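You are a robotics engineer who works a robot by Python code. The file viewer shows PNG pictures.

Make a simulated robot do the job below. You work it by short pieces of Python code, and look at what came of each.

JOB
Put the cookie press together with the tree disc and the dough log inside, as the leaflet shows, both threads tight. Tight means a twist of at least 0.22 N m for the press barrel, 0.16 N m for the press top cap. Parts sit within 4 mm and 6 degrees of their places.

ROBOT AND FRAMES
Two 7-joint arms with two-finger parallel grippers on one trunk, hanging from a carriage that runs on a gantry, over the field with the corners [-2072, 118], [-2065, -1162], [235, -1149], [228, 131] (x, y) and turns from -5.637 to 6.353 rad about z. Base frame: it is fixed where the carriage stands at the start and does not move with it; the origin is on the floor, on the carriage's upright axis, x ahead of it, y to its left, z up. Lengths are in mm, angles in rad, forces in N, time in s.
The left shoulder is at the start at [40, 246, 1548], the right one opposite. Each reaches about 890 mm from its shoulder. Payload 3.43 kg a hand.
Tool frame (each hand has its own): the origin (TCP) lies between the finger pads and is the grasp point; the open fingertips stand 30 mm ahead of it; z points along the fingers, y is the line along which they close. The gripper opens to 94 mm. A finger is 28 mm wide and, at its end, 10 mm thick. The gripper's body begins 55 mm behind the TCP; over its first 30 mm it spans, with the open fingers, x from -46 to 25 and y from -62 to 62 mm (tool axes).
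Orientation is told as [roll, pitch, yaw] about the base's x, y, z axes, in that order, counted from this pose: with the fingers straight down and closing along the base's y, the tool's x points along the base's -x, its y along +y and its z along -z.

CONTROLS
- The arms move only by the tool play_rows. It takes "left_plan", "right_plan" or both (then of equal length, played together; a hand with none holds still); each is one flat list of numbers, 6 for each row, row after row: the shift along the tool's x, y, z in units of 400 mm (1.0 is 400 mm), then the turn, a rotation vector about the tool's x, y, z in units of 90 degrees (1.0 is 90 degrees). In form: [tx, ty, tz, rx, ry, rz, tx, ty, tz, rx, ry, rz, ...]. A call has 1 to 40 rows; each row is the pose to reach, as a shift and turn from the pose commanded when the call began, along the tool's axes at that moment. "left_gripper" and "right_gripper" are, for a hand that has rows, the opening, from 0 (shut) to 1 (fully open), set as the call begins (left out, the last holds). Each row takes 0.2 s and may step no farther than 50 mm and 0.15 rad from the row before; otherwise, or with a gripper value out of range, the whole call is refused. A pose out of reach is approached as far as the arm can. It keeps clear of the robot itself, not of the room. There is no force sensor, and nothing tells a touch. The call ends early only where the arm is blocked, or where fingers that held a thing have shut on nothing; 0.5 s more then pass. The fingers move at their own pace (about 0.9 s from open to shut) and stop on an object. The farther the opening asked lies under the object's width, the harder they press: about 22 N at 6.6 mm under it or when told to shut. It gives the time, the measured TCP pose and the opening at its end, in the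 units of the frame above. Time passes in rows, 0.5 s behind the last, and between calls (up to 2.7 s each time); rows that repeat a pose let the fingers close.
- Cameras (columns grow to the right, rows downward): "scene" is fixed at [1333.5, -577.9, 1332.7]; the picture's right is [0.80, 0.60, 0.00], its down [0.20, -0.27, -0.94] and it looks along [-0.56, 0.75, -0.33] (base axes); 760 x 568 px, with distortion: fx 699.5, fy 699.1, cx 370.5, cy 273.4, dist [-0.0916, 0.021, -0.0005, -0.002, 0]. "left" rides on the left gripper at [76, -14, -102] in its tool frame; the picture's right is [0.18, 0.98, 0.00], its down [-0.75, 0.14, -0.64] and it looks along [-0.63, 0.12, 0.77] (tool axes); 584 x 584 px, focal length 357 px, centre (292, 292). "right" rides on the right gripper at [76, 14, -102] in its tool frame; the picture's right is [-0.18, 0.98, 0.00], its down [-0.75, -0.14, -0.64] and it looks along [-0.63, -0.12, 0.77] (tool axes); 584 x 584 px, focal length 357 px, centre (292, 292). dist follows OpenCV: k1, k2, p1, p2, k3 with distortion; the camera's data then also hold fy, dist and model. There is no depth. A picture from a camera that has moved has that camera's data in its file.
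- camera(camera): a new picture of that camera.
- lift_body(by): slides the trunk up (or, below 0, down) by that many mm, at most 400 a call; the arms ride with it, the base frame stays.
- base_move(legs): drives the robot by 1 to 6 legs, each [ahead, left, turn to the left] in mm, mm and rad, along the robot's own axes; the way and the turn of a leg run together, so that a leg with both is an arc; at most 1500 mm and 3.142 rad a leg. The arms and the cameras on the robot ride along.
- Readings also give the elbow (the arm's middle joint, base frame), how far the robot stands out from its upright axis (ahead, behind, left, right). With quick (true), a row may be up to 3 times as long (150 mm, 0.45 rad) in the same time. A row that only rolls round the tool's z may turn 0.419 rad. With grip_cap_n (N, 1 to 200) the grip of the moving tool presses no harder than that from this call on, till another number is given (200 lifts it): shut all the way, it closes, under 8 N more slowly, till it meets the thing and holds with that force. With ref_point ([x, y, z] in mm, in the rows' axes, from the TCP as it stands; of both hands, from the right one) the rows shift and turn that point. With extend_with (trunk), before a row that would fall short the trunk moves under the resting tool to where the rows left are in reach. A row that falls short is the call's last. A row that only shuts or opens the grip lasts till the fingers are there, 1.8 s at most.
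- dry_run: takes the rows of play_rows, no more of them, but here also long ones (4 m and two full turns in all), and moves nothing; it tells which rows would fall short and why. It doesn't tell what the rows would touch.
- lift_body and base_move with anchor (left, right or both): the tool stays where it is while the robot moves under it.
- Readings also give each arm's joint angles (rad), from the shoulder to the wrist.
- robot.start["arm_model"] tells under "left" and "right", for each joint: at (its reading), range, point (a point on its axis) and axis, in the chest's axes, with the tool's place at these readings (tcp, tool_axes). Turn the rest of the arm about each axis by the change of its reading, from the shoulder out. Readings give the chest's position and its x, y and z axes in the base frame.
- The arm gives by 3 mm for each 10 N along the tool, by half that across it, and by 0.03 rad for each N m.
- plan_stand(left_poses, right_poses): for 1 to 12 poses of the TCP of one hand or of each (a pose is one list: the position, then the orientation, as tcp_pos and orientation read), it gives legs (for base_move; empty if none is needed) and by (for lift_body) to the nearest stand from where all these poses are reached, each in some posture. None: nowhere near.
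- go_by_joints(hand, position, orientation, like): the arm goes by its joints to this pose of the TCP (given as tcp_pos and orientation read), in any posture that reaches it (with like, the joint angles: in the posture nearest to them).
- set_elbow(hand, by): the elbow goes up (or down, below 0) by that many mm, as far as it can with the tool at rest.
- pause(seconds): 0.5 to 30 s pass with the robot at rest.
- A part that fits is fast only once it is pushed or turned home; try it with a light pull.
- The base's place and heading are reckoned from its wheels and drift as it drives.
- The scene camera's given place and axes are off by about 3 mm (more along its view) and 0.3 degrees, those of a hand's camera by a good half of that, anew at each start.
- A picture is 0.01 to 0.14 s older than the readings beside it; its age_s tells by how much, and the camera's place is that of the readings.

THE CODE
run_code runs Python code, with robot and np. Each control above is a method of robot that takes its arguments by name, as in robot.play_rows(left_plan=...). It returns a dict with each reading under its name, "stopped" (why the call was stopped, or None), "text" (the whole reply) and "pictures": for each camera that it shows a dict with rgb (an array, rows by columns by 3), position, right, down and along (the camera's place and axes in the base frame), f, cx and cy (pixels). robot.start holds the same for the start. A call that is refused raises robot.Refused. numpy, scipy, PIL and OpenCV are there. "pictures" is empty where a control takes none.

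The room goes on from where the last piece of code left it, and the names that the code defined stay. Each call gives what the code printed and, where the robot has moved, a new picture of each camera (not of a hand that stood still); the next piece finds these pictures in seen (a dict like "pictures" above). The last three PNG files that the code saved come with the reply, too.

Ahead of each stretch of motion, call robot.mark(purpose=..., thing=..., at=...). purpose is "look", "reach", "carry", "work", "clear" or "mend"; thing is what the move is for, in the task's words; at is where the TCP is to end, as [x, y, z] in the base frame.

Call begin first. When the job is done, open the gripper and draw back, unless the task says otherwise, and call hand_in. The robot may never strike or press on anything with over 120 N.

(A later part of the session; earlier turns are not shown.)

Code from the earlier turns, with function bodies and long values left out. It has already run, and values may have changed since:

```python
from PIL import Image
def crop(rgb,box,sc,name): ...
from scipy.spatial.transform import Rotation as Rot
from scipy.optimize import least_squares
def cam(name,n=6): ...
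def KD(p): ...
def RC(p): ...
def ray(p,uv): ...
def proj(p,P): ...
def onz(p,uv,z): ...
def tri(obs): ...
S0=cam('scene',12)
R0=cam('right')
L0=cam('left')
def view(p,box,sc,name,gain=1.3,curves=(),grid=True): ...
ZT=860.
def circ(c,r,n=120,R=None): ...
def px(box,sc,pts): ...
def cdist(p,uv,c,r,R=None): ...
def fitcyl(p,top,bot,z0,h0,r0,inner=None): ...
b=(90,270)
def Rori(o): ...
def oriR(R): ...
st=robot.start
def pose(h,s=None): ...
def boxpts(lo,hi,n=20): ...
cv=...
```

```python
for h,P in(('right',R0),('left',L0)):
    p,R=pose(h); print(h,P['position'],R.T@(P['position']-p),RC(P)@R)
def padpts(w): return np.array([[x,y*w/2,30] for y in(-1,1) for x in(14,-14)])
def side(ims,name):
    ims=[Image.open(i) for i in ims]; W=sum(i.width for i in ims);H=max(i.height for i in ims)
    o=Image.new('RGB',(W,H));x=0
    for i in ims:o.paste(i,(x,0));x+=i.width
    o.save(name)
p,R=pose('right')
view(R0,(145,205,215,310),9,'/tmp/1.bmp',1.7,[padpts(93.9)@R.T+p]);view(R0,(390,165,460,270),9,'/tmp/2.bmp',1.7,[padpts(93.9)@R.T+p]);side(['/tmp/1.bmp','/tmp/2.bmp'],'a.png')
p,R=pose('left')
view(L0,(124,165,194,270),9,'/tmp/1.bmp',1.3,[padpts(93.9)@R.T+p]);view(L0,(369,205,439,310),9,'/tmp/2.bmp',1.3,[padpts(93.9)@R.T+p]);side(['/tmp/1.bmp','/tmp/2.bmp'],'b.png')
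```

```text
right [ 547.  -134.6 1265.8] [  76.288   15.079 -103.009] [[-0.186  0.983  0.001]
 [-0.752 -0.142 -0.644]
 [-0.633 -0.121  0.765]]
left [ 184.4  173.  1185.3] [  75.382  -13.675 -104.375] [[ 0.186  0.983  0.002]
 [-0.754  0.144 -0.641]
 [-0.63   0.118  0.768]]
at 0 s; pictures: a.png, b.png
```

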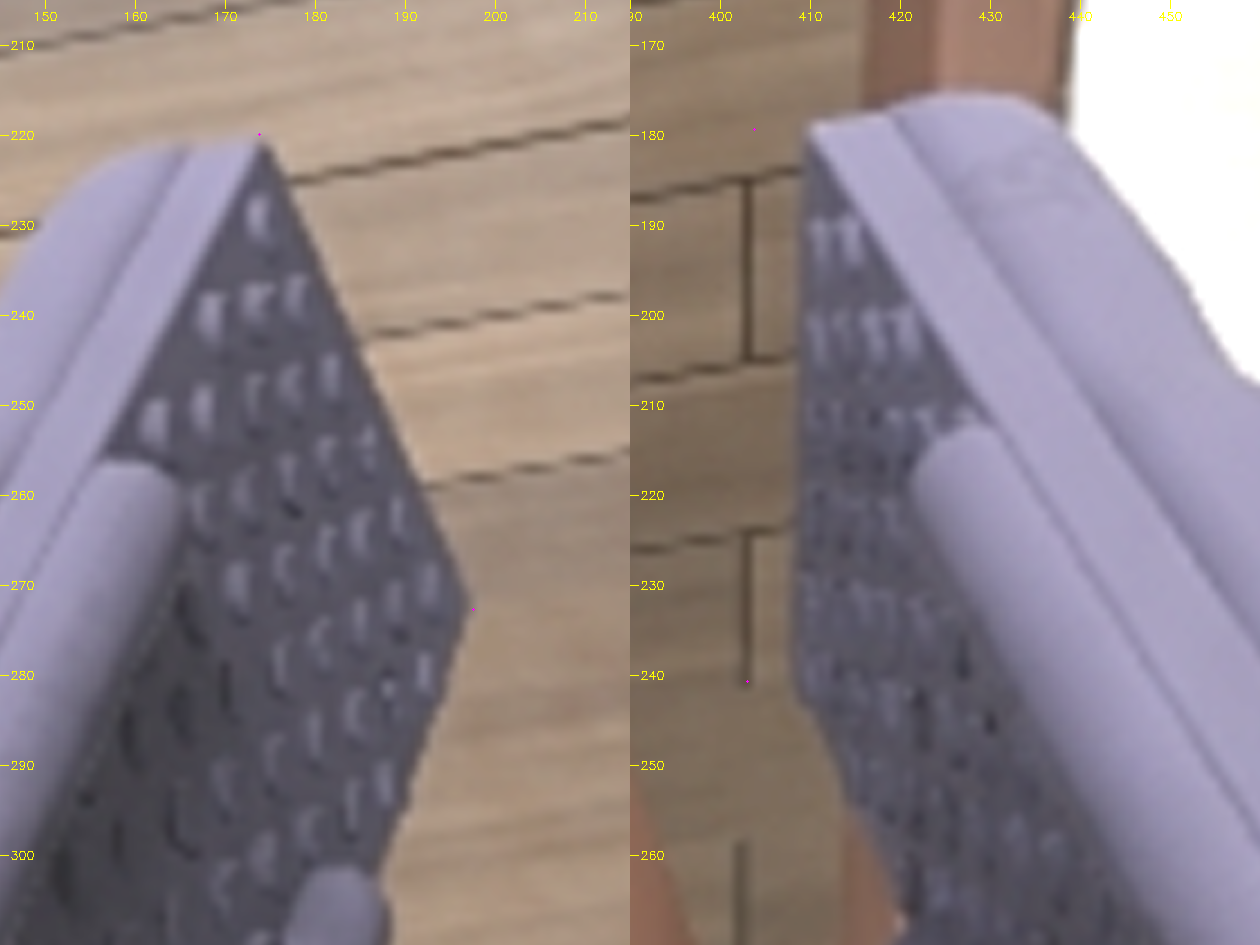

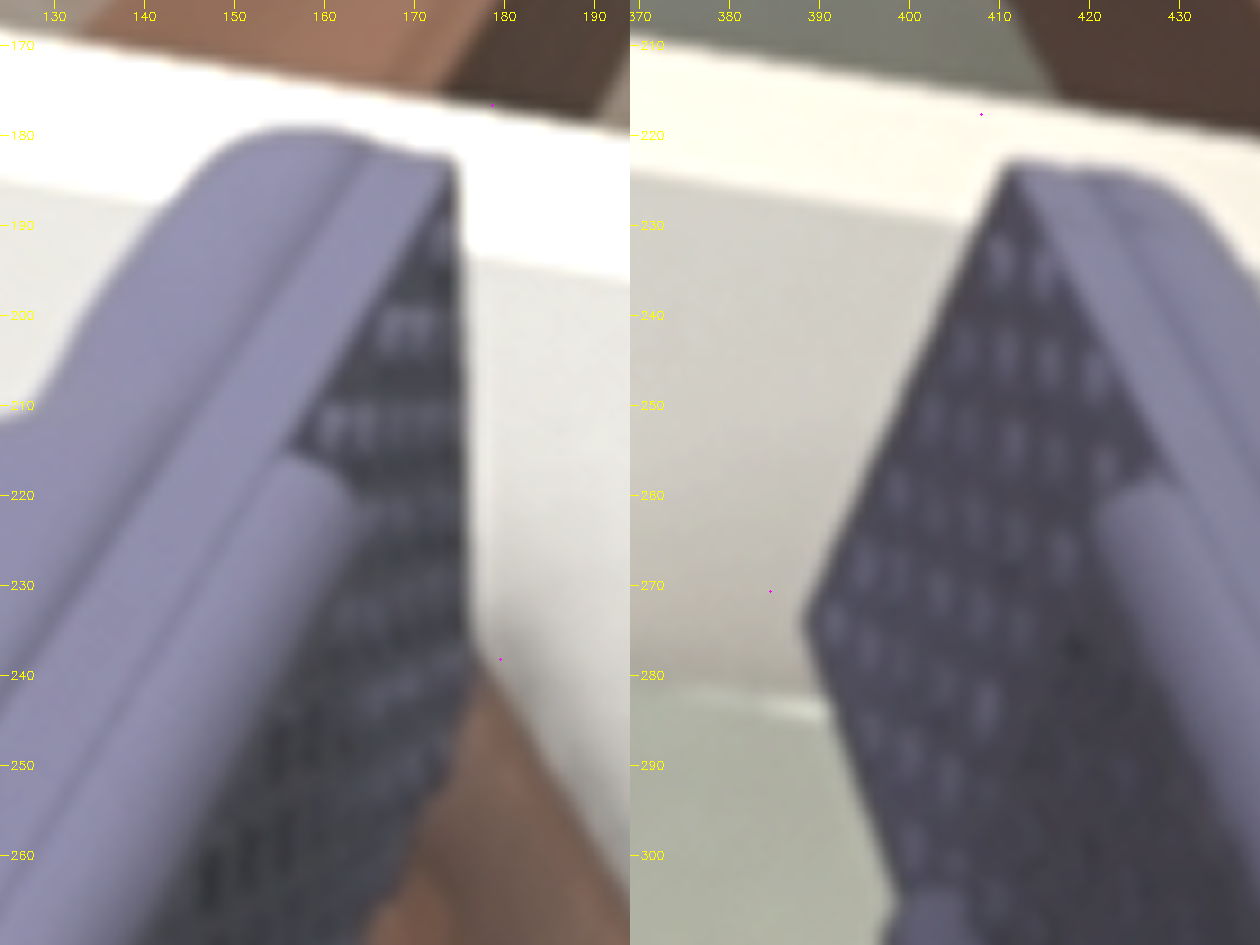

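```python
obsP={'right':np.array([(174.2,220.5),(197.3,272),(409.8,178.5),(408.2,241)]),'left':np.array([(174.7,182.3),(177,245),(411,222.5),(388,274.5)])}
Rn={'right':np.array([[-.185,.9827,0],[-.753,-.142,-.6425],[-.6315,-.119,.766]]),'left':np.array([[.185,.9827,0],[-.753,.142,-.6425],[-.6315,.119,.766]])}
for h in Rn:
    u,_,v=np.linalg.svd(Rn[h]);Rn[h]=u@v
Pn={'right':np.array([76,14,-102.]),'left':np.array([76,-14,-102.])}
def toolcam(h,v):
    R=Rn[h]@Rot.from_rotvec(v[3:6]).as_matrix().T
    return dict(position=Pn[h]+v[:3],right=R[0],down=R[1],along=R[2],f=356.8,cx=291.5,cy=291.5)
def f(v):
    e=[]
    pts=np.array([[x*v[12],y*v[13],v[14]] for y in(-1,1) for x in(1,-1)])
    for i,h in enumerate(('right','left')):
        w=v[6*i:6*i+6]
        e+= [((proj(toolcam(h,w),pts)-obsP[h])/.4).ravel(),w[:3]/1.2,w[3:]/.003]
    e.append([(v[14]-30)/.4])
    return np.concatenate(e)
r=least_squares(f,np.r_[np.zeros(12),14,47,30]);print(r.x,r.fun)
CAL={'right':r.x[:6].copy(),'left':r.x[6:12].copy()}
AM=robot.start['arm_model']
def fk(h,q):
    m=AM[h];R=np.eye(3);t=np.zeros(3);pts=[];axs=[]
    for i in range(7):
        a=np.array(m['axis'][i]);a=a/np.linalg.norm(a);p=np.array(m['point'][i])
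        pts.append(R@p+t);axs.append(R@a)
        th=q[i]-m['at'][i];K=np.array([[0,-a[2],a[1]],[a[2],0,-a[0]],[-a[1],a[0],0]])
        Ri=np.eye(3)+np.sin(th)*K+(1-np.cos(th))*K@K
        t=t+R@(p-Ri@p);R=R@Ri
    return R@np.array(m['tcp'])+t,R@np.array(m['tool_axes']).T,np.array(pts),np.array(axs)
def Rz(a): return Rot.from_rotvec([0,0,a]).as_matrix()
def ik(h,p,R,chest,psi,q0=None,w=1.):
    pc=Rz(-psi)@(np.array(p)-chest);Rc=Rz(-psi)@R
    lo,hi=np.array(AM[h]['range']).T
    qn=np.array([.6,.5,0,1.3,0,0,0])
    def f(q):
        a,b,_,_=fk(h,q)
        return np.r_[a-pc,300*Rot.from_matrix(b.T@Rc).as_rotvec(),w*(q-qn)*[.3,1,.5,.2,1,.4,.3]]
    best=None
    for s in ([q0] if q0 is not None else [np.r_[qn[:5],-1,j] for j in(-2.5,0,2.5)]):
        r=least_squares(f,np.clip(s,lo+.06,hi-.06),bounds=(lo+.05,hi-.05),max_nfev=60)
        if best is None or r.cost<best.cost:best=r
    return best.x,np.linalg.norm(best.fun[:6]),fk(h,best.x)[2]@Rz(psi).T+chest
def Rtool(az,pitch,camup=False):
    # fingers point toward azimuth az (deg), pitch deg below level; camera below/behind unless camup
    a,p=np.radians([az,pitch]);z=np.array([np.cos(a)*np.cos(p),np.sin(a)*np.cos(p),-np.sin(p)]);y=np.array([-np.sin(a),np.cos(a),0])
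    if camup:y=-y
    return np.c_[np.cross(y,z),y,z]
ring=np.array([733.7,163.2,ZT])
Z=np.array([0,0,1.])
T={'L hold up':('left',ring+[-17,-6,28],Rtool(20,25,True)),'L hold dn':('left',ring+[-17,-6,31],Rtool(20,33)),
'disc':('right',[503,104,910],Rtool(118.6,30)),'discput':('right',ring+[10,-8,55],Rtool(-70,120)),
'barrel':('right',[975,79,985],Rtool(20,90)),'screw':('right',ring+135*Z,Rtool(45,90)),'dough':('right',[738,67,940],Rtool(90,90)),
'plunger':('right',[1115,248,975],Rtool(30,45)),'plput':('right',ring+260*Z,Rtool(60,45)),'cap':('right',[886,58,895],Rtool(30,90)),'caphi':('right',ring+255*Z,Rtool(45,90)),'knob':('right',[961,231,905],Rtool(35,90))}
import time
for ch,psi in(([225,0,1300],40),([225,50,1350],45)):
    print(ch,psi)
    for k,(h,p,R) in T.items():
        q,e,pts=ik(h,p,R,np.array(ch),np.radians(psi));print(' ',k,q.round(2),round(e,1),'elbow',pts[3].round())
```

```text
[ 0.074 -0.34  -0.272  0.002 -0.    -0.001  0.605 -0.403  0.678 -0.003  0.001  0.006 13.951 47.782 29.955] [-0.54  -1.534  0.714  2.006 -0.029  1.008 -0.111 -1.387  0.061 -0.283 -0.226  0.658 -0.123 -0.308  0.645  1.159 -0.722 -2.42   0.657 -0.536 -0.779
  1.671  0.504 -0.336  0.565 -1.092  0.418  2.047 -0.113]
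[225, 0, 1300] 40
  L hold up [ 1.12 -0.12 -2.11  1.39  0.26 -1.2  -1.43] 0.0 elbow [ 364.  352. 1140.]
  L hold dn [ 0.3  -0.19 -1.18  1.35  0.76 -0.77  0.12] 0.0 elbow [240. 212. 991.]
  disc [-0.1   1.05 -0.65  2.23 -0.57 -0.03  0.53] 0.0 elbow [ 602. -376. 1112.]
  discput [ 0.27 -0.34  0.36  1.8   0.34 -1.94  1.31] 0.0 elbow [436. -12. 996.]
  barrel [ 0.76  0.21  0.19  1.14  0.05 -1.92  0.02] 0.0 elbow [ 654.  -61. 1082.]
  screw [ 0.26 -0.02 -0.09  1.86  0.   -1.96  0.01] 65.1 elbow [496. -80. 980.]
  dough [ 2.   -0.35  2.52  1.91  0.79  0.15  2.42] 31.7 elbow [ 584.  110. 1411.]
  plunger [ 1.2   0.16  0.05  0.18 -0.   -0.6   0.02] 1.7 elbow [ 696.    3. 1208.]
  plput [ 0.22 -0.18 -0.01  2.34  0.34 -1.83 -0.66] 0.0 elbow [455. -51. 981.]
  cap [ 0.41  0.12  0.21  1.46  0.07 -1.88 -0.13] 0.0 elbow [ 567.  -95. 1004.]
  caphi [ 0.33 -0.03 -0.09  1.97 -0.   -1.96  0.01] 139.6 elbow [513. -62. 991.]
  knob [ 1.18  0.07  0.03  0.18 -0.   -1.36  0.01] 1.6 elbow [ 678.   27. 1201.]
[225, 50, 1350] 45
  L hold up [ 0.73 -0.29 -2.    1.02  0.64 -0.95 -2.  ] 0.1 elbow [ 310.  307. 1106.]
  L hold dn [ 0.31 -0.33 -1.34  1.05  0.72 -0.65  0.3 ] 0.0 elbow [ 248.  225. 1056.]
  disc [-0.55  1.05 -0.36  2.16 -0.48  0.1   0.32] 0.0 elbow [ 584. -348. 1184.]
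  discput [ 0.2  -0.35  0.61  1.85  0.36 -1.91  1.1 ] 0.0 elbow [ 421.   39. 1038.]
  barrel [ 0.56  0.28  0.38  1.27  0.05 -1.89 -0.08] 0.0 elbow [ 639.  -30. 1092.]
  screw [ 0.06  0.01  0.08  2.   -0.   -1.96 -0.08] 41.9 elbow [ 467.  -62. 1014.]
  dough [ 1.89 -0.27  2.52  2.04  0.67 -0.05  2.34] 0.0 elbow [ 604.  184. 1430.]
  plunger [ 0.81  0.31  0.11  0.69 -0.17 -0.74  0.17] 0.0 elbow [ 684.    8. 1152.]
  plput [ 0.06 -0.29  0.22  2.45  0.49 -1.79 -1.03] 0.0 elbow [ 398.    4. 1026.]
  cap [ 0.25  0.13  0.42  1.52  0.06 -1.8  -0.24] 0.0 elbow [ 547.  -58. 1034.]
  caphi [ 0.08  0.01  0.08  2.18 -0.   -1.96 -0.08] 119.1 elbow [ 473.  -58. 1015.]
  knob [ 0.79  0.17  0.17  0.74 -0.04 -1.54 -0.03] 0.0 elbow [ 655.   42. 1138.]
at 0 s; pictures: none, as the robot has not moved
```

```python
def onplane(p,uv,p0,n):
    d=ray(p,uv);o=np.array(p['position']);t=((np.array(p0)-o)@n)/(d@n);return o+d*np.asarray(t)[...,None]
print('card top',onplane(S0,(493,167),[839,0,0],np.array([1.,0,0])),onplane(S0,(294.5,142),[422,0,0],np.array([1.,0,0])))
nd=np.array([.479,-.878,0])
b=(90,270)
for n,pts in(('tree',[(662,208),(748,126),(846,225)]),('star',[(406,195),(485,105),(590,213)]),('flower',[(922,220),(1012,140),(1113,233)])):
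    print(n,onplane(S0,px(b,6,pts),[492.6,123,0],nd))
nv=np.array([-.25,.97,0])
print('rod',onplane(S0,px((570,310),8,[(480,104),(366,735),(430,738)]),[1120.7,251.7,0],nv))
print('knob',onplane(S0,px((350,320),7,[(966,322),(1187,330),(1076,292),(1004,420),(1131,425)]),[961.4,231.1,0],np.array([-.42,.91,0])))
def ikm(h,p,R,ch,psi):
    best=None
    for s in ([.6,.8,-.8,1.5,-.5,-1.4,0],[.6,.8,-.8,1.5,.5,-1.4,0],[.5,.2,0,1.2,0,-1.4,0],[.7,-.1,-1.8,1.2,.5,-1,-2]):
        q,e,pts=ik(h,p,R,ch,psi,np.array(s,float))
        lo,hi=np.array(AM[h]['range']).T;m=np.minimum(q-lo,hi-q).min()
        sc=e-m
        if best is None or sc<best[0]:best=(sc,q,e,pts)
    return best[1:]
T['L hold up']=('left',ring+[-17,-6,29],Rtool(20,28,True));T.pop('L hold dn')
T['plunger']=('right',[1108,245,962],Rtool(30,50));T['plput']=('right',ring+[-10,-10,245],Rtool(40,50));T['knob']=('right',[953,226,905],Rtool(35,65))
T['discput']=('right',ring+[-4,-11,55],Rtool(-110,120))
for ch,psi in(([222,60,1380],45),([222,100,1400],42),([222,120,1420],45)):
    print(ch,psi)
    for k,(h,p,R) in T.items():
        q,e,pts=ikm(h,p,R,np.array(ch),np.radians(psi));print(' ',k,q.round(2),round(e,1),'elbow',pts[3].round())
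def P6(p,R): return [float(x) for x in np.r_[p,oriR(R)]]
print(robot.plan_stand(left_poses=[P6(*T['L hold up'][1:])],right_poses=[P6(*v[1:]) for k,v in T.items() if v[0]=='right' and k!='discput'])['text'])
```

```text
card top [ 839.     405.004 1124.844] [ 422.     401.326 1124.946]
tree [[468.305 109.746 897.989]
 [491.958 122.65  923.732]
 [514.743 135.08  896.112]]
star [[402.083  73.618 897.377]
 [425.241  86.252 925.697]
 [449.638  99.562 895.221]]
flower [[533.917 145.541 898.899]
 [557.489 158.401 923.823]
 [581.098 171.281 898.292]]
rod [[1119.748  251.455  985.181]
 [1116.187  250.537  871.809]
 [1125.889  253.037  873.3  ]]
knob [[941.537 221.933 883.913]
 [981.103 240.194 886.515]
 [960.837 230.84  892.724]
 [949.622 225.664 862.738]
 [972.546 236.244 864.254]]
[222, 60, 1380] 45
  L hold up [ 0.75 -0.35 -2.07  0.92  0.45 -0.96 -1.76] 0.0 elbow [ 319.  303. 1145.]
  disc [-0.52  1.03 -0.42  2.07 -0.47  0.15  0.26] 0.0 elbow [ 578. -334. 1206.]
  discput [ 0.27  1.15 -0.85  1.98 -0.59 -0.54 -1.81] 0.0 elbow [ 681. -254. 1233.]
  barrel [ 0.54  0.27  0.41  1.22  0.04 -1.82 -0.09] 0.0 elbow [ 632.  -24. 1118.]
  screw [ 0.05  0.01  0.11  1.96  0.   -1.96 -0.11] 22.7 elbow [ 462.  -55. 1043.]
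  dough [ 0.94  1.17 -1.37  1.92 -1.28 -0.35  1.45] 0.0 elbow [ 730. -205. 1291.]
  plunger [ 0.88  0.31  0.13  0.49 -0.15 -0.7   0.11] 0.0 elbow [ 690.   26. 1199.]
  plput [-0.18  0.19 -0.08  2.46  0.5  -1.58 -0.24] 0.1 elbow [ 447. -151. 1047.]
  cap [ 0.24  0.13  0.46  1.45  0.04 -1.72 -0.25] 0.0 elbow [ 541.  -50. 1062.]
  caphi [ 0.06  0.01  0.11  2.15 -0.   -1.96 -0.11] 100.4 elbow [ 464.  -54. 1044.]
  knob [ 0.42  0.13  0.25  1.19 -0.16 -1.19  0.07] 0.0 elbow [ 578.   -7. 1087.]
[222, 100, 1400] 42
  L hold up [ 0.58 -0.35 -1.93  0.85  0.64 -0.85 -2.05] 15.8 elbow [ 302.  310. 1137.]
  disc [-0.52  1.06 -0.46  2.   -0.47  0.24  0.19] 0.0 elbow [ 563. -314. 1232.]
  discput [ 0.25  1.17 -0.9   1.94 -0.51 -0.48 -1.91] 0.0 elbow [ 661. -243. 1255.]
  barrel [ 0.53  0.27  0.41  1.18  0.03 -1.77 -0.13] 0.0 elbow [ 625.   -6. 1136.]
  screw [ 0.02  0.    0.13  1.96  0.   -1.96 -0.18] 10.5 elbow [ 448.  -35. 1062.]
  dough [-0.13 -0.01  0.31  1.98  0.12 -1.85 -1.27] 0.0 elbow [ 411.  -72. 1060.]
  plunger [ 0.9   0.31  0.14  0.4  -0.17 -0.63  0.06] 0.0 elbow [ 689.   45. 1223.]
  plput [ 0.42  1.25 -0.64  2.44 -1.18 -0.91  2.35] 0.0 elbow [ 683. -240. 1296.]
  cap [ 0.24  0.13  0.47  1.4   0.02 -1.67 -0.3 ] 0.0 elbow [ 534.  -28. 1082.]
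  caphi [ 0.01  0.    0.13  2.17 -0.   -1.96 -0.18] 88.5 elbow [ 446.  -36. 1062.]
  knob [ 0.4   0.24  0.15  1.14 -0.43 -1.1   0.35] 0.0 elbow [ 589.  -14. 1110.]
[222, 120, 1420] 45
  L hold up [ 0.49 -0.35 -1.87  0.84  0.66 -0.73 -2.18] 40.6 elbow [ 276.  317. 1144.]
  disc [-0.54  1.15 -0.59  1.95 -0.27  0.32  0.2 ] 0.0 elbow [ 597. -280. 1274.]
  discput [-0.04  1.2  -0.68  1.94 -0.41 -0.45 -1.99] 0.1 elbow [ 656. -231. 1278.]
  barrel [ 0.45  0.29  0.52  1.21  0.03 -1.74 -0.18] 0.0 elbow [ 620.   11. 1144.]
  screw [-0.06  0.05  0.16  2.    0.17 -1.95 -0.32] 0.0 elbow [ 449.  -34. 1081.]
  dough [ 0.36  1.23 -0.85  1.89 -1.22 -0.44  1.23] 0.0 elbow [ 692. -199. 1301.]
  plunger [ 0.76  0.36  0.23  0.54 -0.22 -0.65  0.08] 0.0 elbow [ 683.   53. 1213.]
  plput [-0.3   0.83  0.21  2.46 -1.3  -0.99  1.94] 0.1 elbow [ 579. -231. 1197.]
  cap [ 0.19  0.13  0.59  1.4   0.01 -1.62 -0.35] 0.0 elbow [ 529.   -7. 1097.]
  caphi [-0.07 -0.02  0.24  2.22 -0.   -1.96 -0.24] 76.6 elbow [ 431.  -22. 1080.]
  knob [ 0.33  0.14  0.37  1.2  -0.24 -1.12  0.02] 0.0 elbow [ 562.   27. 1114.]
legs: None
by: None
at 0 s; pictures: scene
```

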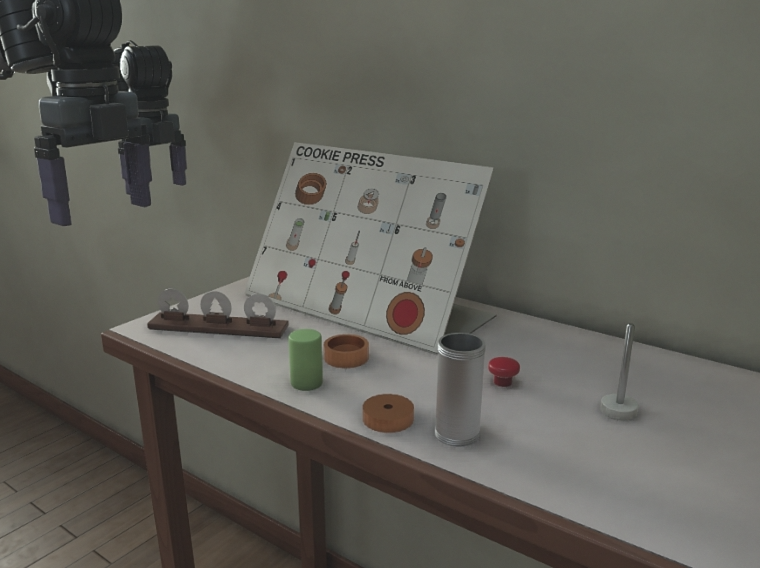

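```python
T['caphi']=('right',ring+246*Z,Rtool(90,90));T['screw']=('right',ring+135*Z,Rtool(90,90))
for ks in(['plunger'],['barrel'],['disc'],['caphi'],['L hold up'],['L hold up','barrel','screw','disc'],['L hold up','barrel','screw','disc','plunger'],['L hold up','cap','caphi','knob']):
    kw={}
    for k in ks: kw.setdefault(T[k][0]+'_poses',[]).append(P6(*T[k][1:]))
    print(ks,robot.plan_stand(**kw)['text'].replace('\n',' '))
def ikm(h,p,R,ch,psi,seeds=None):
    best=None
    for s in seeds or ([.9,1.4,-1.4,1.8,-1.2,0,0],[.6,.8,-.8,1.5,-.5,-.5,0],[.5,.2,0,1.2,0,-1.4,0],[.7,-.1,-1.8,1.2,.5,-1,-2]):
        q,e,pts=ik(h,p,R,ch,psi,np.array(s,float))
        lo,hi=np.array(AM[h]['range']).T;m=np.minimum(q-lo,hi-q).min()
        sc=e-m
        if best is None or sc<best[0]:best=(sc,q,e,pts)
    return best[1:]
for ch,psi in(([222,30,1350],46),([222,0,1340],48)):
    print(ch,psi)
    for k,(h,p,R) in T.items():
        q,e,pts=ikm(h,p,R,np.array(ch),np.radians(psi));print(' ',k,q.round(2),round(e,1),'elbow',pts[3].round())
```

```text
['plunger'] legs: [[227.5, 128.0, 0.0], [0.0, 0.0, 1.047]] by: -400.0
['barrel'] legs: [[227.9, 69.8, 0.0], [0.0, 0.0, 1.047]] by: -200.0
['disc'] legs: [[75.0, 0.0, 0.0]] by: -300.0
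['caphi'] legs: [[227.5, 128.0, 0.0]] by: -100.0
['L hold up'] legs: [[75.0, 0.0, 0.0]] by: -300.0
['L hold up', 'barrel', 'screw', 'disc'] legs: [[228.3, -0.9, 0.0], [0.0, 0.0, 0.524]] by: -300.0
['L hold up', 'barrel', 'screw', 'disc', 'plunger'] legs: None by: None
['L hold up', 'cap', 'caphi', 'knob'] legs: [[227.9, 74.1, 0.0], [0.0, 0.0, 0.524]] by: -500.0
[222, 30, 1350] 46
  L hold up [ 0.8  -0.26 -1.98  1.08  0.47 -0.98 -1.87] 0.0 elbow [ 309.  310. 1118.]
  disc [-0.48  1.04 -0.4   2.15 -0.48  0.07  0.35] 0.0 elbow [ 591. -353. 1174.]
  discput [ 0.25  1.08 -0.68  2.01 -0.78 -0.61 -1.74] 0.0 elbow [ 681. -265. 1184.]
  barrel [ 0.58  0.28  0.37  1.24  0.05 -1.88 -0.05] 0.0 elbow [ 641.  -39. 1096.]
  screw [ 1.75  0.83 -2.11  1.87 -1.15 -0.    1.81] 0.0 elbow [ 765.  -95. 1379.]
  dough [ 1.24  1.15 -1.64  1.95 -1.27 -0.26  1.57] 0.0 elbow [ 750. -204. 1294.]
  plunger [ 0.9   0.3   0.11  0.54 -0.13 -0.77  0.13] 0.0 elbow [ 691.   12. 1175.]
  plput [ 1.75  1.11 -1.88  2.43 -1.28 -0.74  2.92] 0.0 elbow [ 758. -187. 1373.]
  cap [ 0.27  0.14  0.41  1.49  0.06 -1.79 -0.21] 0.0 elbow [ 550.  -69. 1036.]
  caphi [ 2.18  0.78 -2.33  1.99 -1.13  0.27  1.91] 0.0 elbow [ 741. -105. 1480.]
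  knob [ 0.48  0.27  0.1   1.18 -0.52 -1.2   0.56] 0.0 elbow [ 617.  -49. 1075.]
[222, 0, 1340] 48
  L hold up [ 0.83 -0.21 -1.94  1.13  0.43 -0.95 -1.88] 0.0 elbow [ 296.  300. 1113.]
  disc [-0.43  1.01 -0.43  2.17 -0.48  0.01  0.4 ] 0.0 elbow [ 605. -362. 1155.]
  discput [ 0.34  1.07 -0.74  2.   -0.82 -0.63 -1.66] 0.0 elbow [ 699. -266. 1176.]
  barrel [ 0.6   0.28  0.36  1.24  0.05 -1.89 -0.01] 0.0 elbow [ 648.  -52. 1091.]
  screw [ 1.83  0.78 -2.19  1.85 -1.1   0.06  1.87] 0.0 elbow [ 766.  -91. 1388.]
  dough [ 1.43  1.11 -1.84  1.95 -1.22 -0.2   1.65] 0.0 elbow [ 764. -198. 1307.]
  plunger [ 0.94  0.31  0.09  0.49 -0.1  -0.76  0.15] 0.0 elbow [ 697.    2. 1176.]
  plput [-0.01  0.22 -0.08  2.43  0.16 -1.73  0.16] 0.0 elbow [ 503. -162. 1008.]
  cap [ 0.29  0.14  0.39  1.5   0.07 -1.82 -0.17] 0.0 elbow [ 558.  -84. 1028.]
  caphi [ 2.23  0.72 -2.38  1.95 -1.08  0.32  1.95] 0.0 elbow [ 737. -104. 1487.]
  knob [ 0.49  0.14  0.19  1.2  -0.11 -1.27  0.11] 0.0 elbow [ 595.  -33. 1059.]
at 0 s; pictures: scene
```

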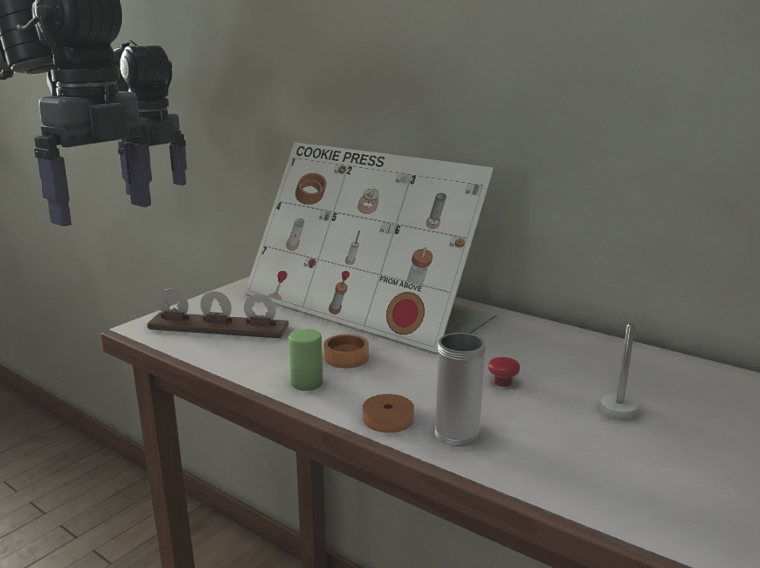

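```python
def rv(R): return Rot.from_matrix(R).as_rotvec()
def ex(v): return Rot.from_rotvec(v).as_matrix()
def lerp(a,b,t): return (a[0]*(1-t)+b[0]*t, a[1]@ex(t*rv(a[1].T@b[1])))
def dense(W,blend=40):
    W=[(np.array(w[0],float),np.array(w[1],float)) for w in W]
    n=len(W);out=[W[0]];prev=W[0]
    L=[max(np.linalg.norm(W[i+1][0]-W[i][0]),200*np.linalg.norm(rv(W[i][1].T@W[i+1][1])),1e-6) for i in range(n-1)]
    for i in range(1,n):
        if i<n-1:
            b=blend[i-1] if np.ndim(blend) else blend
            A=lerp(W[i],W[i-1],min(.5,b/L[i-1]));B=lerp(W[i],W[i+1],min(.5,b/L[i]))
            out+=[lerp(prev,A,t) for t in np.linspace(0,1,21)[1:]]
            out+=[lerp(lerp(A,W[i],t),lerp(W[i],B,t),t) for t in np.linspace(0,1,21)[1:]];prev=B
        else: out+=[lerp(prev,W[i],t) for t in np.linspace(0,1,21)[1:]]
    return out
def costs(D,v,w,wroll=.3):
    c=[0]
    for a,b in zip(D[:-1],D[1:]):
        r=rv(a[1].T@b[1]);d=np.linalg.norm(b[0]-a[0])
        c.append(c[-1]+max(d/v,np.linalg.norm(r)/w,1e-9))
    return np.array(c)
def ease(n,ramp=3):
    k=np.arange(n)+1.;s=np.minimum(1,np.minimum(k,n+1-k)/ramp);return np.cumsum(s)/s.sum(),s.sum()
def nrows(c):
    n=1
    while ease(n)[1]<c:n+=1
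    return n
def sample(D,c,n):
    out=[]
    for s in ease(n)[0]*c[-1]:
        i=min(max(np.searchsorted(c,s),1),len(c)-1);out.append(lerp(D[i-1],D[i],min(1,(s-c[i-1])/(c[i]-c[i-1]))))
    return out
CMD={h:(np.array(AM[h]['tcp'])*.5+.5*(np.array(robot.start[h+'_tcp_pos'])-[0,0,1548])+[0,0,1548],np.diag([-1.,1,-1])) for h in('left','right')}
def rows(h,P):
    p0,R0_=CMD[h];o=[]
    for p,R in P:o+=list(R0_.T@(p-p0)/400)+list(rv(R0_.T@R)/(np.pi/2))
    return [float(x) for x in o]
def plan(v=42,w=.135,blend=40,n=None,**W):
    D={h:dense([CMD[h]]+list(x),blend[h] if isinstance(blend,dict) else blend) for h,x in W.items()};C={h:costs(D[h],v,w) for h in D}
    n=n or max(nrows(c[-1]) for c in C.values())
    return {h:sample(D[h],C[h],n) for h in D}
def dry(P): return robot.dry_run(**{h+'_plan':rows(h,x) for h,x in P.items()})['text']
CH=np.array([222,10,1300.]);PSI=np.radians(47)
def virt(p,R): return (Rz(-PSI)@(np.array(p,float)-CH)+[0,0,1548],Rz(-PSI)@R)
def vdry(h,W,n=40):
    P=plan(n=n,**{h:[virt(*w) for w in W]});t=dry(P);print(t);return P
Rd=Rtool(118.6,30)
P=vdry('right',[([560,0,960],Rd),([503,104,910],Rd),([503,104,1000],Rd),(ring+[-4,-11,120],Rtool(110,120)),(ring+[-4,-11,55],Rtool(110,120))])
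Rh=Rtool(20,28,True)
P=vdry('left',[([450,200,1050],Rtool(20,60)@Rz(np.pi/2)),([650,140,1020],Rh),(ring+[-17,-6,29],Rh)])
P=vdry('left',[([450,200,1050],Rtool(20,60)@Rz(-np.pi/2)),([650,140,1020],Rh),(ring+[-17,-6,29],Rh)])
```

```text
right hand would fall short: row 4, 5, 6, 7, 8, 9, 10, 11, 12, 13, 14, 15, 16, 17, 18, 19, 20, 21, 22, 23, 24, 25, 26, 27, 28, 29, 30, 31, 32, 33, 34, 35, 36, 37, 38, 39, 40 (row 4: the arm would meet the robot's body; short by 26.0 mm and 0.105 rad; another posture of the arm reaches the last pose; with extend_with the robot looks for a place from which the rows are in reach)
left hand would fall short: row 6, 7, 8, 9, 10, 11, 12, 13, 14, 15, 16, 17, 18, 19, 20, 21, 22, 23, 24, 25, 26, 27, 28, 29, 30, 31, 32, 33, 34, 35, 36, 37, 38, 39, 40 (row 6: the arm would meet the robot's body; short by 8.0 mm and 0.052 rad; the last pose is in reach with the trunk moved by -250.0 mm; with extend_with the robot looks for a place from which the rows are in reach)
left hand would fall short: row 24, 25, 26, 27, 28, 29, 30, 31, 32, 33, 34, 35, 36, 37, 38, 39, 40 (row 24: the arm would meet the other arm; short by 3.0 mm and 0.035 rad; the last pose is in reach with the trunk moved by -250.0 mm; with extend_with the robot looks for a place from which the rows are in reach)
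at 0 s; pictures: scene
```

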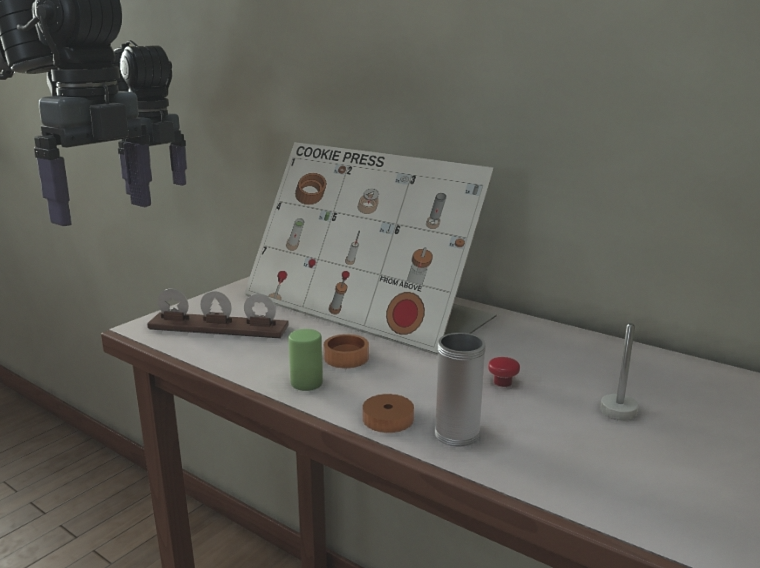

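```python
import re
def dry(P):
    t=robot.dry_run(**{h+'_plan':rows(h,x) for h,x in P.items()})['text']
    def sh(m):
        a=[int(x) for x in m.group(1).split(', ')];g=[[a[0],a[0]]]
        for x in a[1:]:
            if x==g[-1][1]+1:g[-1][1]=x
            else:g.append([x,x])
        return 'short: '+','.join('%d-%d'%tuple(x) for x in g)
    return re.sub(r'short: row ([\d, ]+\d|\d)',sh,t).replace('; with extend_with the robot looks for a place from which the rows are in reach','')
def unvirt(p,R): return (Rz(PSI)@(np.array(p,float)-[0,0,1548])+CH,Rz(PSI)@R)
def vdry(h,W,n=40):
    P=plan(n=n,blend=10,**{h:[virt(*w) for w in W]});t=dry(P);print(t)
    m=re.search(r'\(row (\d+)',t)
    if m:
        p,R=unvirt(*P[h][int(m.group(1))-1]);print('   at',p.round(),R[:,2])
    return P
pre=unvirt([560,-260,1170],Rtool(0,55))
P=vdry('right',[pre,([560,0,960],Rd),([503,104,910],Rd),([503,104,1000],Rd)])
for az in(60,90,110,140,170):
    P=vdry('right',[pre,([503,104,960],Rd),(ring+[-4,-11,120],Rtool(az,120)),(ring+[-4,-11,55],Rtool(az,120))])
print(robot.dry_run(right_plan=[0,0,.01,0,0,0]))
```

```text
every row is in reach
every row is in reach
every row is in reach
every row is in reach
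every row is in reach
every row is in reach
{'stopped': None, 'text': 'every row is in reach', 'every row is in reach': '', 'pictures': {}}
at 0 s; pictures: scene
```

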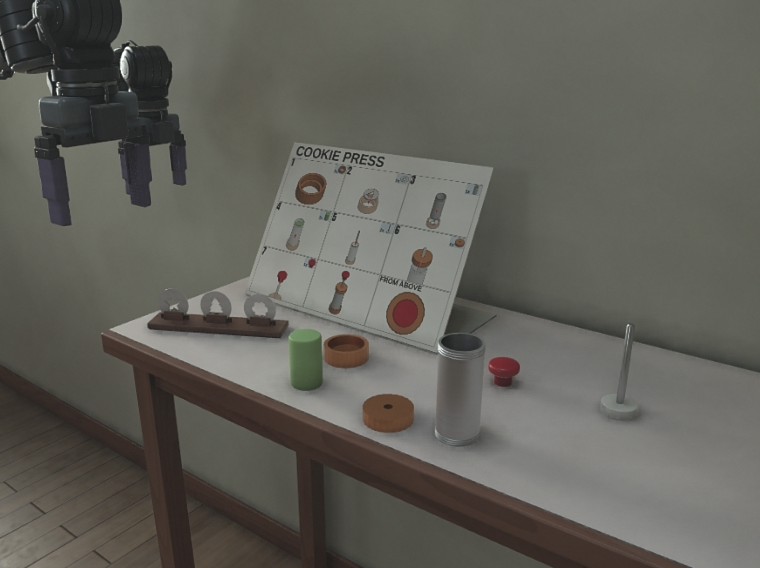

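```python
V=lambda az:Rtool(az,90)
for ch,psi in(([225,10,1300.],47),([225,10,1400.],44),([225,30,1470.],38)):
    CH=np.array(ch);PSI=np.radians(psi);print('=====',ch,psi)
    pre=unvirt([560,-260,1170],Rtool(0,55))
    print('barrel');P=vdry('right',[pre,([503,104,960],Rd),(ring+[0,0,55],Rtool(70,120)),([975,79,1050],V(30)),([975,79,985],V(30)),(ring+170*Z,V(60)),(ring+130*Z,V(60)),([886,58,895],V(30)),(ring+246*Z,V(30))])
    print('plunger');P=vdry('right',[([900,150,1050],Rtool(30,50)),([1108,245,962],Rtool(30,50)),(ring+[-10,-10,245],Rtool(40,50))])
```

```text
===== [225, 10, 1300.0] 47
barrel
every row is in reach
plunger
right hand would fall short: 38-40 (row 38: the arm would meet the robot's body; short by 23.0 mm and 0.017 rad; the last pose is in reach with the trunk moved by -200.0 mm)
   at [ 746.  159. 1097.] [ 0.497  0.408 -0.766]
===== [225, 10, 1400.0] 44
barrel
every row is in reach
plunger
right hand would fall short: 21-21 (row 21: the arm is stretched; short by 14.0 mm and 0.0 rad; another posture of the arm reaches the last pose)
   at [1102.  242.  965.] [ 0.557  0.321 -0.766]
===== [225, 30, 1470.0] 38
barrel
every row is in reach
plunger
right hand would fall short: 19-23 (row 19: the arm is stretched; short by 17.0 mm and 0.0 rad; another posture of the arm reaches the last pose)
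   at [1067.  226.  979.] [ 0.557  0.321 -0.766]
at 0 s; pictures: scene
```

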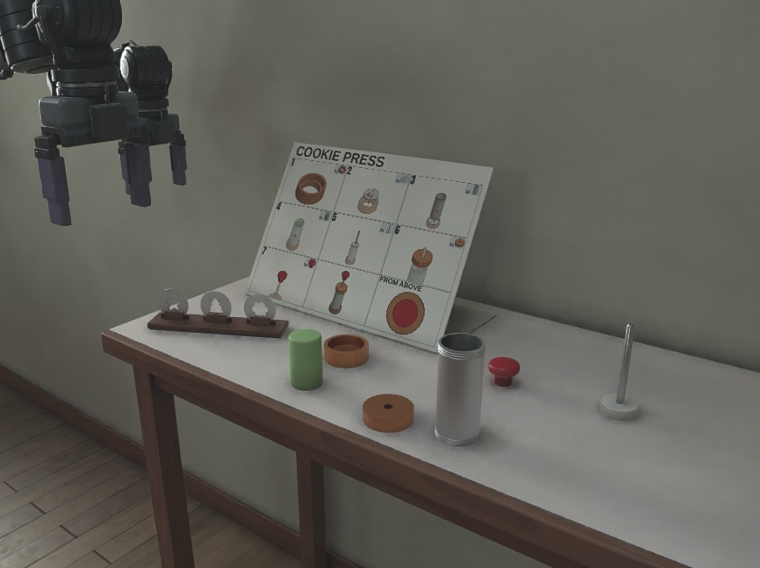

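```python
def vdry2(stages):
    global CMD
    keep=dict(CMD);P={'left':[],'right':[]}
    for n,W in stages:
        Q=plan(n=n,blend=10,**{h:[virt(*w) for w in x] for h,x in W.items()})
        for h in P:
            P[h]+=Q.get(h,[CMD[h]]*n);CMD[h]=P[h][-1]
    CMD.update(keep);t=dry(P);print(t)
    for m in re.finditer(r'(left|right) hand[^(]*\(row (\d+)',t):
        p,R=unvirt(*P[m.group(1)][int(m.group(2))-1]);print('   at',p.round(),R[:,2])
hold=(ring+[-17,-6,29],Rh)
for ch,psi in(([225,10,1300.],47),([225,-20,1280.],48),([225,40,1300.],42),([225,20,1340.],46)):
    CH=np.array(ch);PSI=np.radians(psi);print('=====',ch,psi)
    pre=unvirt([560,-260,1170],Rtool(0,55));preL=unvirt([430,200,1200],Rtool(0,50)@Rz(-.8))
    A=(12,dict(right=[pre,([900,50,1050],Rtool(30,60))],left=[preL,([560,200,1030],Rtool(20,35)@Rz(-2.2)),([650,140,1000],Rh),hold]))
    vdry2([A,(7,dict(right=[([1108,245,962],Rtool(30,50))])),(9,dict(right=[([900,170,1100],Rtool(70,50)),(ring+[0,-14,245],Rtool(90,50))])),(3,dict(right=[(ring+[0,-14,180],Rtool(90,50))]))])
    vdry2([A,(4,dict(right=[([975,79,985],V(60))])),(6,dict(right=[(ring+170*Z,V(120)),(ring+130*Z,V(120))])),(6,dict(right=[([738,67,1040],V(90)),([738,67,940],V(90))])),(6,dict(right=[([738,67,1040],V(90)),([886,58,895],V(60))])),(6,dict(right=[(ring+246*Z,V(60))]))])
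```

```text
===== [225, 10, 1300.0] 47
left hand would fall short: 10-22 (row 10: the arm would meet the robot's body; short by 10.0 mm and 0.052 rad; the last pose is in reach with the trunk moved by -250.0 mm)
   at [660. 143. 983.] [ 0.83   0.302 -0.469]
left hand would fall short: 10-40 (row 10: the arm would meet the robot's body; short by 10.0 mm and 0.052 rad; the last pose is in reach with the trunk moved by -250.0 mm)
   at [660. 143. 983.] [ 0.83   0.302 -0.469]
===== [225, -20, 1280.0] 48
left hand would fall short: 10-31 (row 10: the arm would meet the robot's body; short by 4.0 mm and 0.017 rad; the last pose is in reach with the trunk moved by -250.0 mm)
right hand would fall short: 10-13,23-23 (row 10: the arm would meet the robot's body; short by 15.0 mm and 0.017 rad; another posture of the arm reaches the last pose)
   at [661. 143. 982.] [ 0.83   0.302 -0.469]
   at [ 881.   80. 1024.] [ 0.429  0.282 -0.858]
left hand would fall short: 10-40 (row 10: the arm would meet the robot's body; short by 4.0 mm and 0.017 rad; the last pose is in reach with the trunk moved by -250.0 mm)
right hand would fall short: 10-40 (row 10: the arm would meet the robot's body; short by 15.0 mm and 0.017 rad; another posture of the arm reaches the last pose)
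   at [661. 143. 982.] [ 0.83   0.302 -0.469]
   at [ 881.   80. 1024.] [ 0.429  0.282 -0.858]
===== [225, 40, 1300.0] 42
left hand would fall short: 8-22 (row 8: joint 5, 7 at its end (1 is at the shoulder); short by 17.0 mm and 0.122 rad; the last pose is in reach with the trunk moved by -250.0 mm)
   at [ 586.  183. 1021.] [ 0.792  0.275 -0.545]
left hand would fall short: 8-40 (row 8: joint 5, 7 at its end (1 is at the shoulder); short by 17.0 mm and 0.122 rad; the last pose is in reach with the trunk moved by -250.0 mm)
   at [ 586.  183. 1021.] [ 0.792  0.275 -0.545]
===== [225, 20, 1340.0] 46
left hand would fall short: 10-23 (row 10: the arm would meet the robot's body; short by 15.0 mm and 0.087 rad; another posture of the arm reaches the last pose)
   at [660. 143. 983.] [ 0.83   0.302 -0.469]
left hand would fall short: 10-40 (row 10: the arm would meet the robot's body; short by 15.0 mm and 0.087 rad; another posture of the arm reaches the last pose)
   at [660. 143. 983.] [ 0.83   0.302 -0.469]
at 0 s; pictures: scene
```

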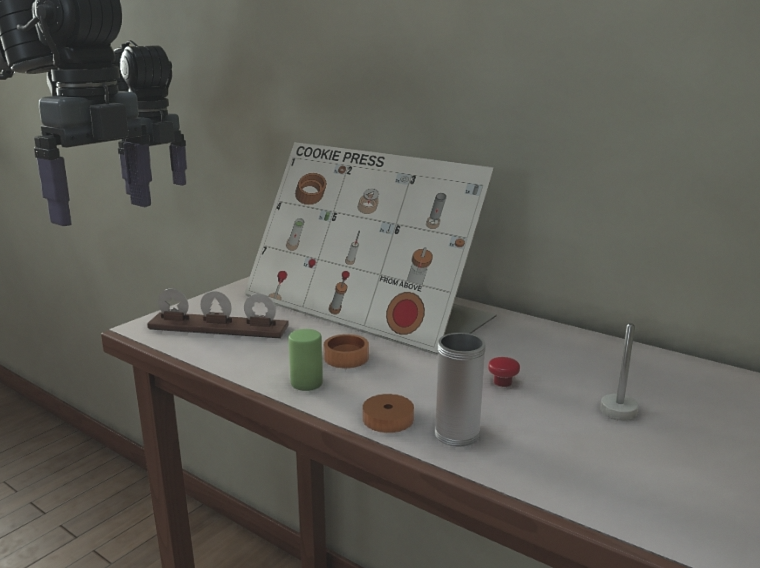

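```python
for ch,psi in(([226,-80,1280.],55),([226,-120,1260.],55),([226,-60,1260.],48),([226,-100,1250.],50),([226,-20,1250.],42),([226,-150,1250.],60),([226,-100,1300.],30)):
    CH=np.array(ch);PSI=np.radians(psi);sh=CH+Rz(PSI)@[40,-246,0];print('=====',ch,psi,np.linalg.norm((sh-[1121,252,0])[:2]))
    pre=unvirt([560,-260,1170],Rtool(0,55));preL=unvirt([430,200,1200],Rtool(0,50)@Rz(-.8))
    A=(22,dict(right=[pre,([950,0,1050],Rtool(20,50))],left=[preL,([560,200,1030],Rtool(20,35)@Rz(-2.2)),([650,140,1000],Rh),hold]))
    vdry2([A,(7,dict(right=[([1108,244,960],Rtool(33,45))])),(8,dict(right=[([900,170,1100],Rtool(50,45)),(ring+[0,-14,245],Rtool(60,45))])),(3,dict(right=[(ring+[0,-14,180],Rtool(60,45))]))])
```

```text
===== [226, -80, 1280.0] 55 802.2001664784545
left hand would fall short: 19-35 (row 19: the arm would meet the robot's body; short by 32.0 mm and 0.122 rad; the last pose is in reach with the trunk moved by -250.0 mm)
   at [661. 143. 981.] [ 0.83   0.302 -0.469]
===== [226, -120, 1260.0] 55 824.8344105477923
left hand would fall short: 19-40 (row 19: the arm would meet the robot's body; short by 32.0 mm and 0.122 rad; the last pose is in reach with the trunk moved by -250.0 mm)
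   at [661. 143. 981.] [ 0.83   0.302 -0.469]
===== [226, -60, 1260.0] 48 818.2323544620955
left hand would fall short: 20-34 (row 20: the arm would meet the robot's body; short by 32.0 mm and 0.0 rad; the last pose is in reach with the trunk moved by -250.0 mm)
   at [689. 150. 936.] [ 0.83   0.302 -0.469]
===== [226, -100, 1250.0] 50 832.7365219210433
left hand would fall short: 20-40 (row 20: the arm would meet the robot's body; short by 34.0 mm and 0.0 rad; the last pose is in reach with the trunk moved by -250.0 mm)
   at [689. 150. 936.] [ 0.83   0.302 -0.469]
===== [226, -20, 1250.0] 42 821.0731943146585
left hand would fall short: 17-18,20-34 (row 17: joint 5, 7 at its end (1 is at the shoulder); short by 21.0 mm and 0.192 rad; the last pose is in reach with the trunk moved by -250.0 mm)
   at [ 620.  160. 1010.] [ 0.816  0.283 -0.504]
===== [226, -150, 1250.0] 60 823.7960892792905
left hand would fall short: 13-13,18-40 (row 13: the arm would meet the robot's body; short by 8.0 mm and 0.017 rad; the last pose is in reach with the trunk moved by -200.0 mm)
   at [ 548.  205. 1025.] [ 0.754  0.285 -0.592]
===== [226, -100, 1300.0] 30 916.9347439256725
right hand would fall short: 27-31,35-40 (row 27: the arm is stretched; short by 42.0 mm and 0.017 rad; another posture of the arm reaches the last pose)
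   at [1076.  195.  978.] [ 0.599  0.353 -0.719]
at 0 s; pictures: scene
```

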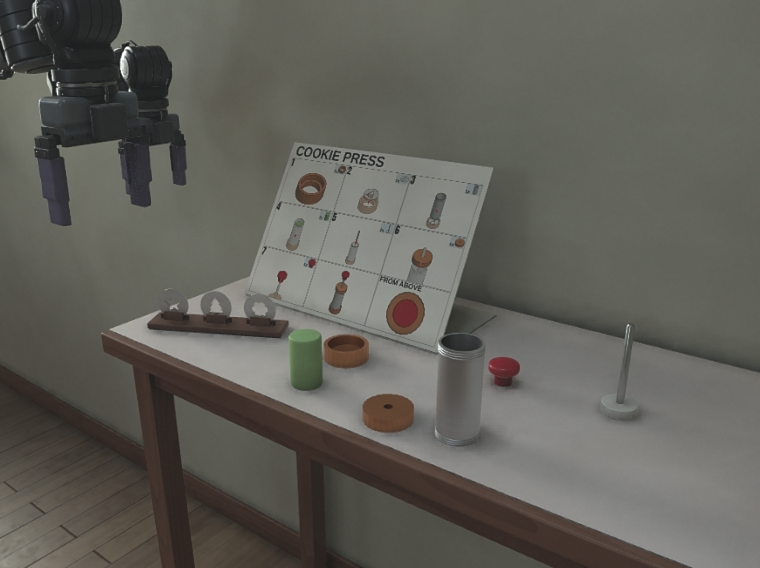

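```python
def holdpose(az,pit,s=18,back=0,up=0):
    R=Rtool(az,pit,True);u=np.array([np.cos(np.radians(az)),np.sin(np.radians(az)),0]);p=np.radians(pit)
    return (ring-u*(s+back)+Z*(3+30*np.sin(p)+14*np.cos(p)+up),R)
def gp(P,R,z=22): return (np.array(P,float)-R[:,2]*z,R)
for ch,psi,az in(([226,-20,1250.],38,10),([226,-20,1250.],41,10),([226,20,1250.],35,10),([226,-60,1250.],45,10),([226,0,1250.],40,6),([226,60,1250.],32,6)):
    CH=np.array(ch);PSI=np.radians(psi);sh=CH+Rz(PSI)@[40,-246,0];hold=holdpose(az,35)
    print('=====',ch,psi,az,np.linalg.norm((sh-[1121,252,0])[:2]).round(),virt(hold[0]-190*hold[1][:,2],hold[1])[0].round())
    pre=unvirt([560,-260,1170],Rtool(0,55));preL=unvirt([430,200,1200],Rtool(0,50)@Rz(-.8))
    A=(16,dict(right=[pre,([950,0,1050],Rtool(20,50))],left=[preL,([580,170,1030],Rtool(az,40)@Rz(-2.2)),holdpose(az,35,back=40,up=80),hold]))
    vdry2([A,(7,dict(right=[gp([1121,252,942],Rtool(32,40))])),(8,dict(right=[([900,170,1100],Rtool(50,40)),gp(ring+225*Z,Rtool(65,40))])),(3,dict(right=[gp(ring+164*Z,Rtool(65,40))]))])
    vdry2([A,(4,dict(right=[([975,79,985],V(60))])),(5,dict(right=[(ring+170*Z,V(120)),(ring+135*Z,V(120))])),(5,dict(right=[([738,67,1040],V(90)),([738,67,940],V(90))])),(5,dict(right=[([738,67,1040],V(90)),([886,58,895],V(60))])),(5,dict(right=[(ring+246*Z,V(60))]))])
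```

```text
===== [226, -20, 1250.0] 38 10 838.0 [ 360.  -87. 1299.]
left hand would fall short: 16-28 (row 16: the arm would meet the robot's body; short by 16.0 mm and 0.0 rad; the last pose is in reach with the trunk moved by -250.0 mm)
   at [716. 160. 892.] [ 0.807  0.142 -0.574]
left hand would fall short: 16-40 (row 16: the arm would meet the robot's body; short by 16.0 mm and 0.0 rad; the last pose is in reach with the trunk moved by -250.0 mm)
right hand would fall short: 18-40 (row 18: the arm would meet the robot's body; short by 32.0 mm and 0.297 rad; another posture of the arm reaches the last pose)
   at [716. 160. 892.] [ 0.807  0.142 -0.574]
   at [ 963.   40. 1018.] [ 0.3    0.175 -0.938]
===== [226, -20, 1250.0] 41 10 825.0 [ 355. -105. 1299.]
left hand would fall short: 15-28 (row 15: the arm would meet the robot's body; short by 22.0 mm and 0.0 rad; the last pose is in reach with the trunk moved by -250.0 mm)
   at [705. 158. 914.] [ 0.807  0.142 -0.574]
left hand would fall short: 15-40 (row 15: the arm would meet the robot's body; short by 22.0 mm and 0.0 rad; the last pose is in reach with the trunk moved by -250.0 mm)
right hand would fall short: 18-40 (row 18: the arm would meet the robot's body; short by 36.0 mm and 0.332 rad; another posture of the arm reaches the last pose)
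   at [705. 158. 914.] [ 0.807  0.142 -0.574]
   at [ 962.   39. 1018.] [ 0.3    0.175 -0.938]
===== [226, 20, 1250.0] 35 10 830.0 [ 341. -101. 1299.]
left hand would fall short: 16-28 (row 16: the arm would meet the robot's body; short by 14.0 mm and 0.0 rad; the last pose is in reach with the trunk moved by -250.0 mm)
   at [716. 160. 892.] [ 0.807  0.142 -0.574]
left hand would fall short: 16-40 (row 16: the arm would meet the robot's body; short by 14.0 mm and 0.0 rad; the last pose is in reach with the trunk moved by -250.0 mm)
   at [716. 160. 892.] [ 0.807  0.142 -0.574]
===== [226, -60, 1250.0] 45 10 830.0 [ 375. -102. 1299.]
left hand would fall short: 14-29 (row 14: the arm would meet the robot's body; short by 7.0 mm and 0.035 rad; the last pose is in reach with the trunk moved by -250.0 mm)
   at [684. 154. 958.] [ 0.807  0.142 -0.574]
left hand would fall short: 14-40 (row 14: the arm would meet the robot's body; short by 7.0 mm and 0.035 rad; the last pose is in reach with the trunk moved by -250.0 mm)
right hand would fall short: 18-40 (row 18: the arm would meet the robot's body; short by 35.0 mm and 0.314 rad; another posture of the arm reaches the last pose)
   at [684. 154. 958.] [ 0.807  0.142 -0.574]
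   at [ 962.   40. 1018.] [ 0.3    0.175 -0.938]
===== [226, 0, 1250.0] 40 6 819.0 [ 350. -104. 1299.]
left hand would fall short: 15-28 (row 15: the arm would meet the robot's body; short by 19.0 mm and 0.0 rad; the last pose is in reach with the trunk moved by -250.0 mm)
   at [705. 160. 914.] [ 0.815  0.086 -0.574]
left hand would fall short: 15-40 (row 15: the arm would meet the robot's body; short by 19.0 mm and 0.0 rad; the last pose is in reach with the trunk moved by -250.0 mm)
right hand would fall short: 17-40 (row 17: the arm would meet the robot's body; short by 3.0 mm and 0.035 rad; another posture of the arm reaches the last pose)
   at [705. 160. 914.] [ 0.815  0.086 -0.574]
   at [ 954.   13. 1039.] [ 0.507  0.221 -0.833]
===== [226, 60, 1250.0] 32 6 823.0 [ 329. -105. 1299.]
left hand would fall short: 16-27 (row 16: the arm would meet the robot's body; short by 11.0 mm and 0.0 rad; the last pose is in reach with the trunk moved by -250.0 mm)
   at [716. 161. 892.] [ 0.815  0.086 -0.574]
left hand would fall short: 16-40 (row 16: the arm would meet the robot's body; short by 11.0 mm and 0.0 rad; the last pose is in reach with the trunk moved by -250.0 mm)
   at [716. 161. 892.] [ 0.815  0.086 -0.574]
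at 0 s; pictures: scene
```

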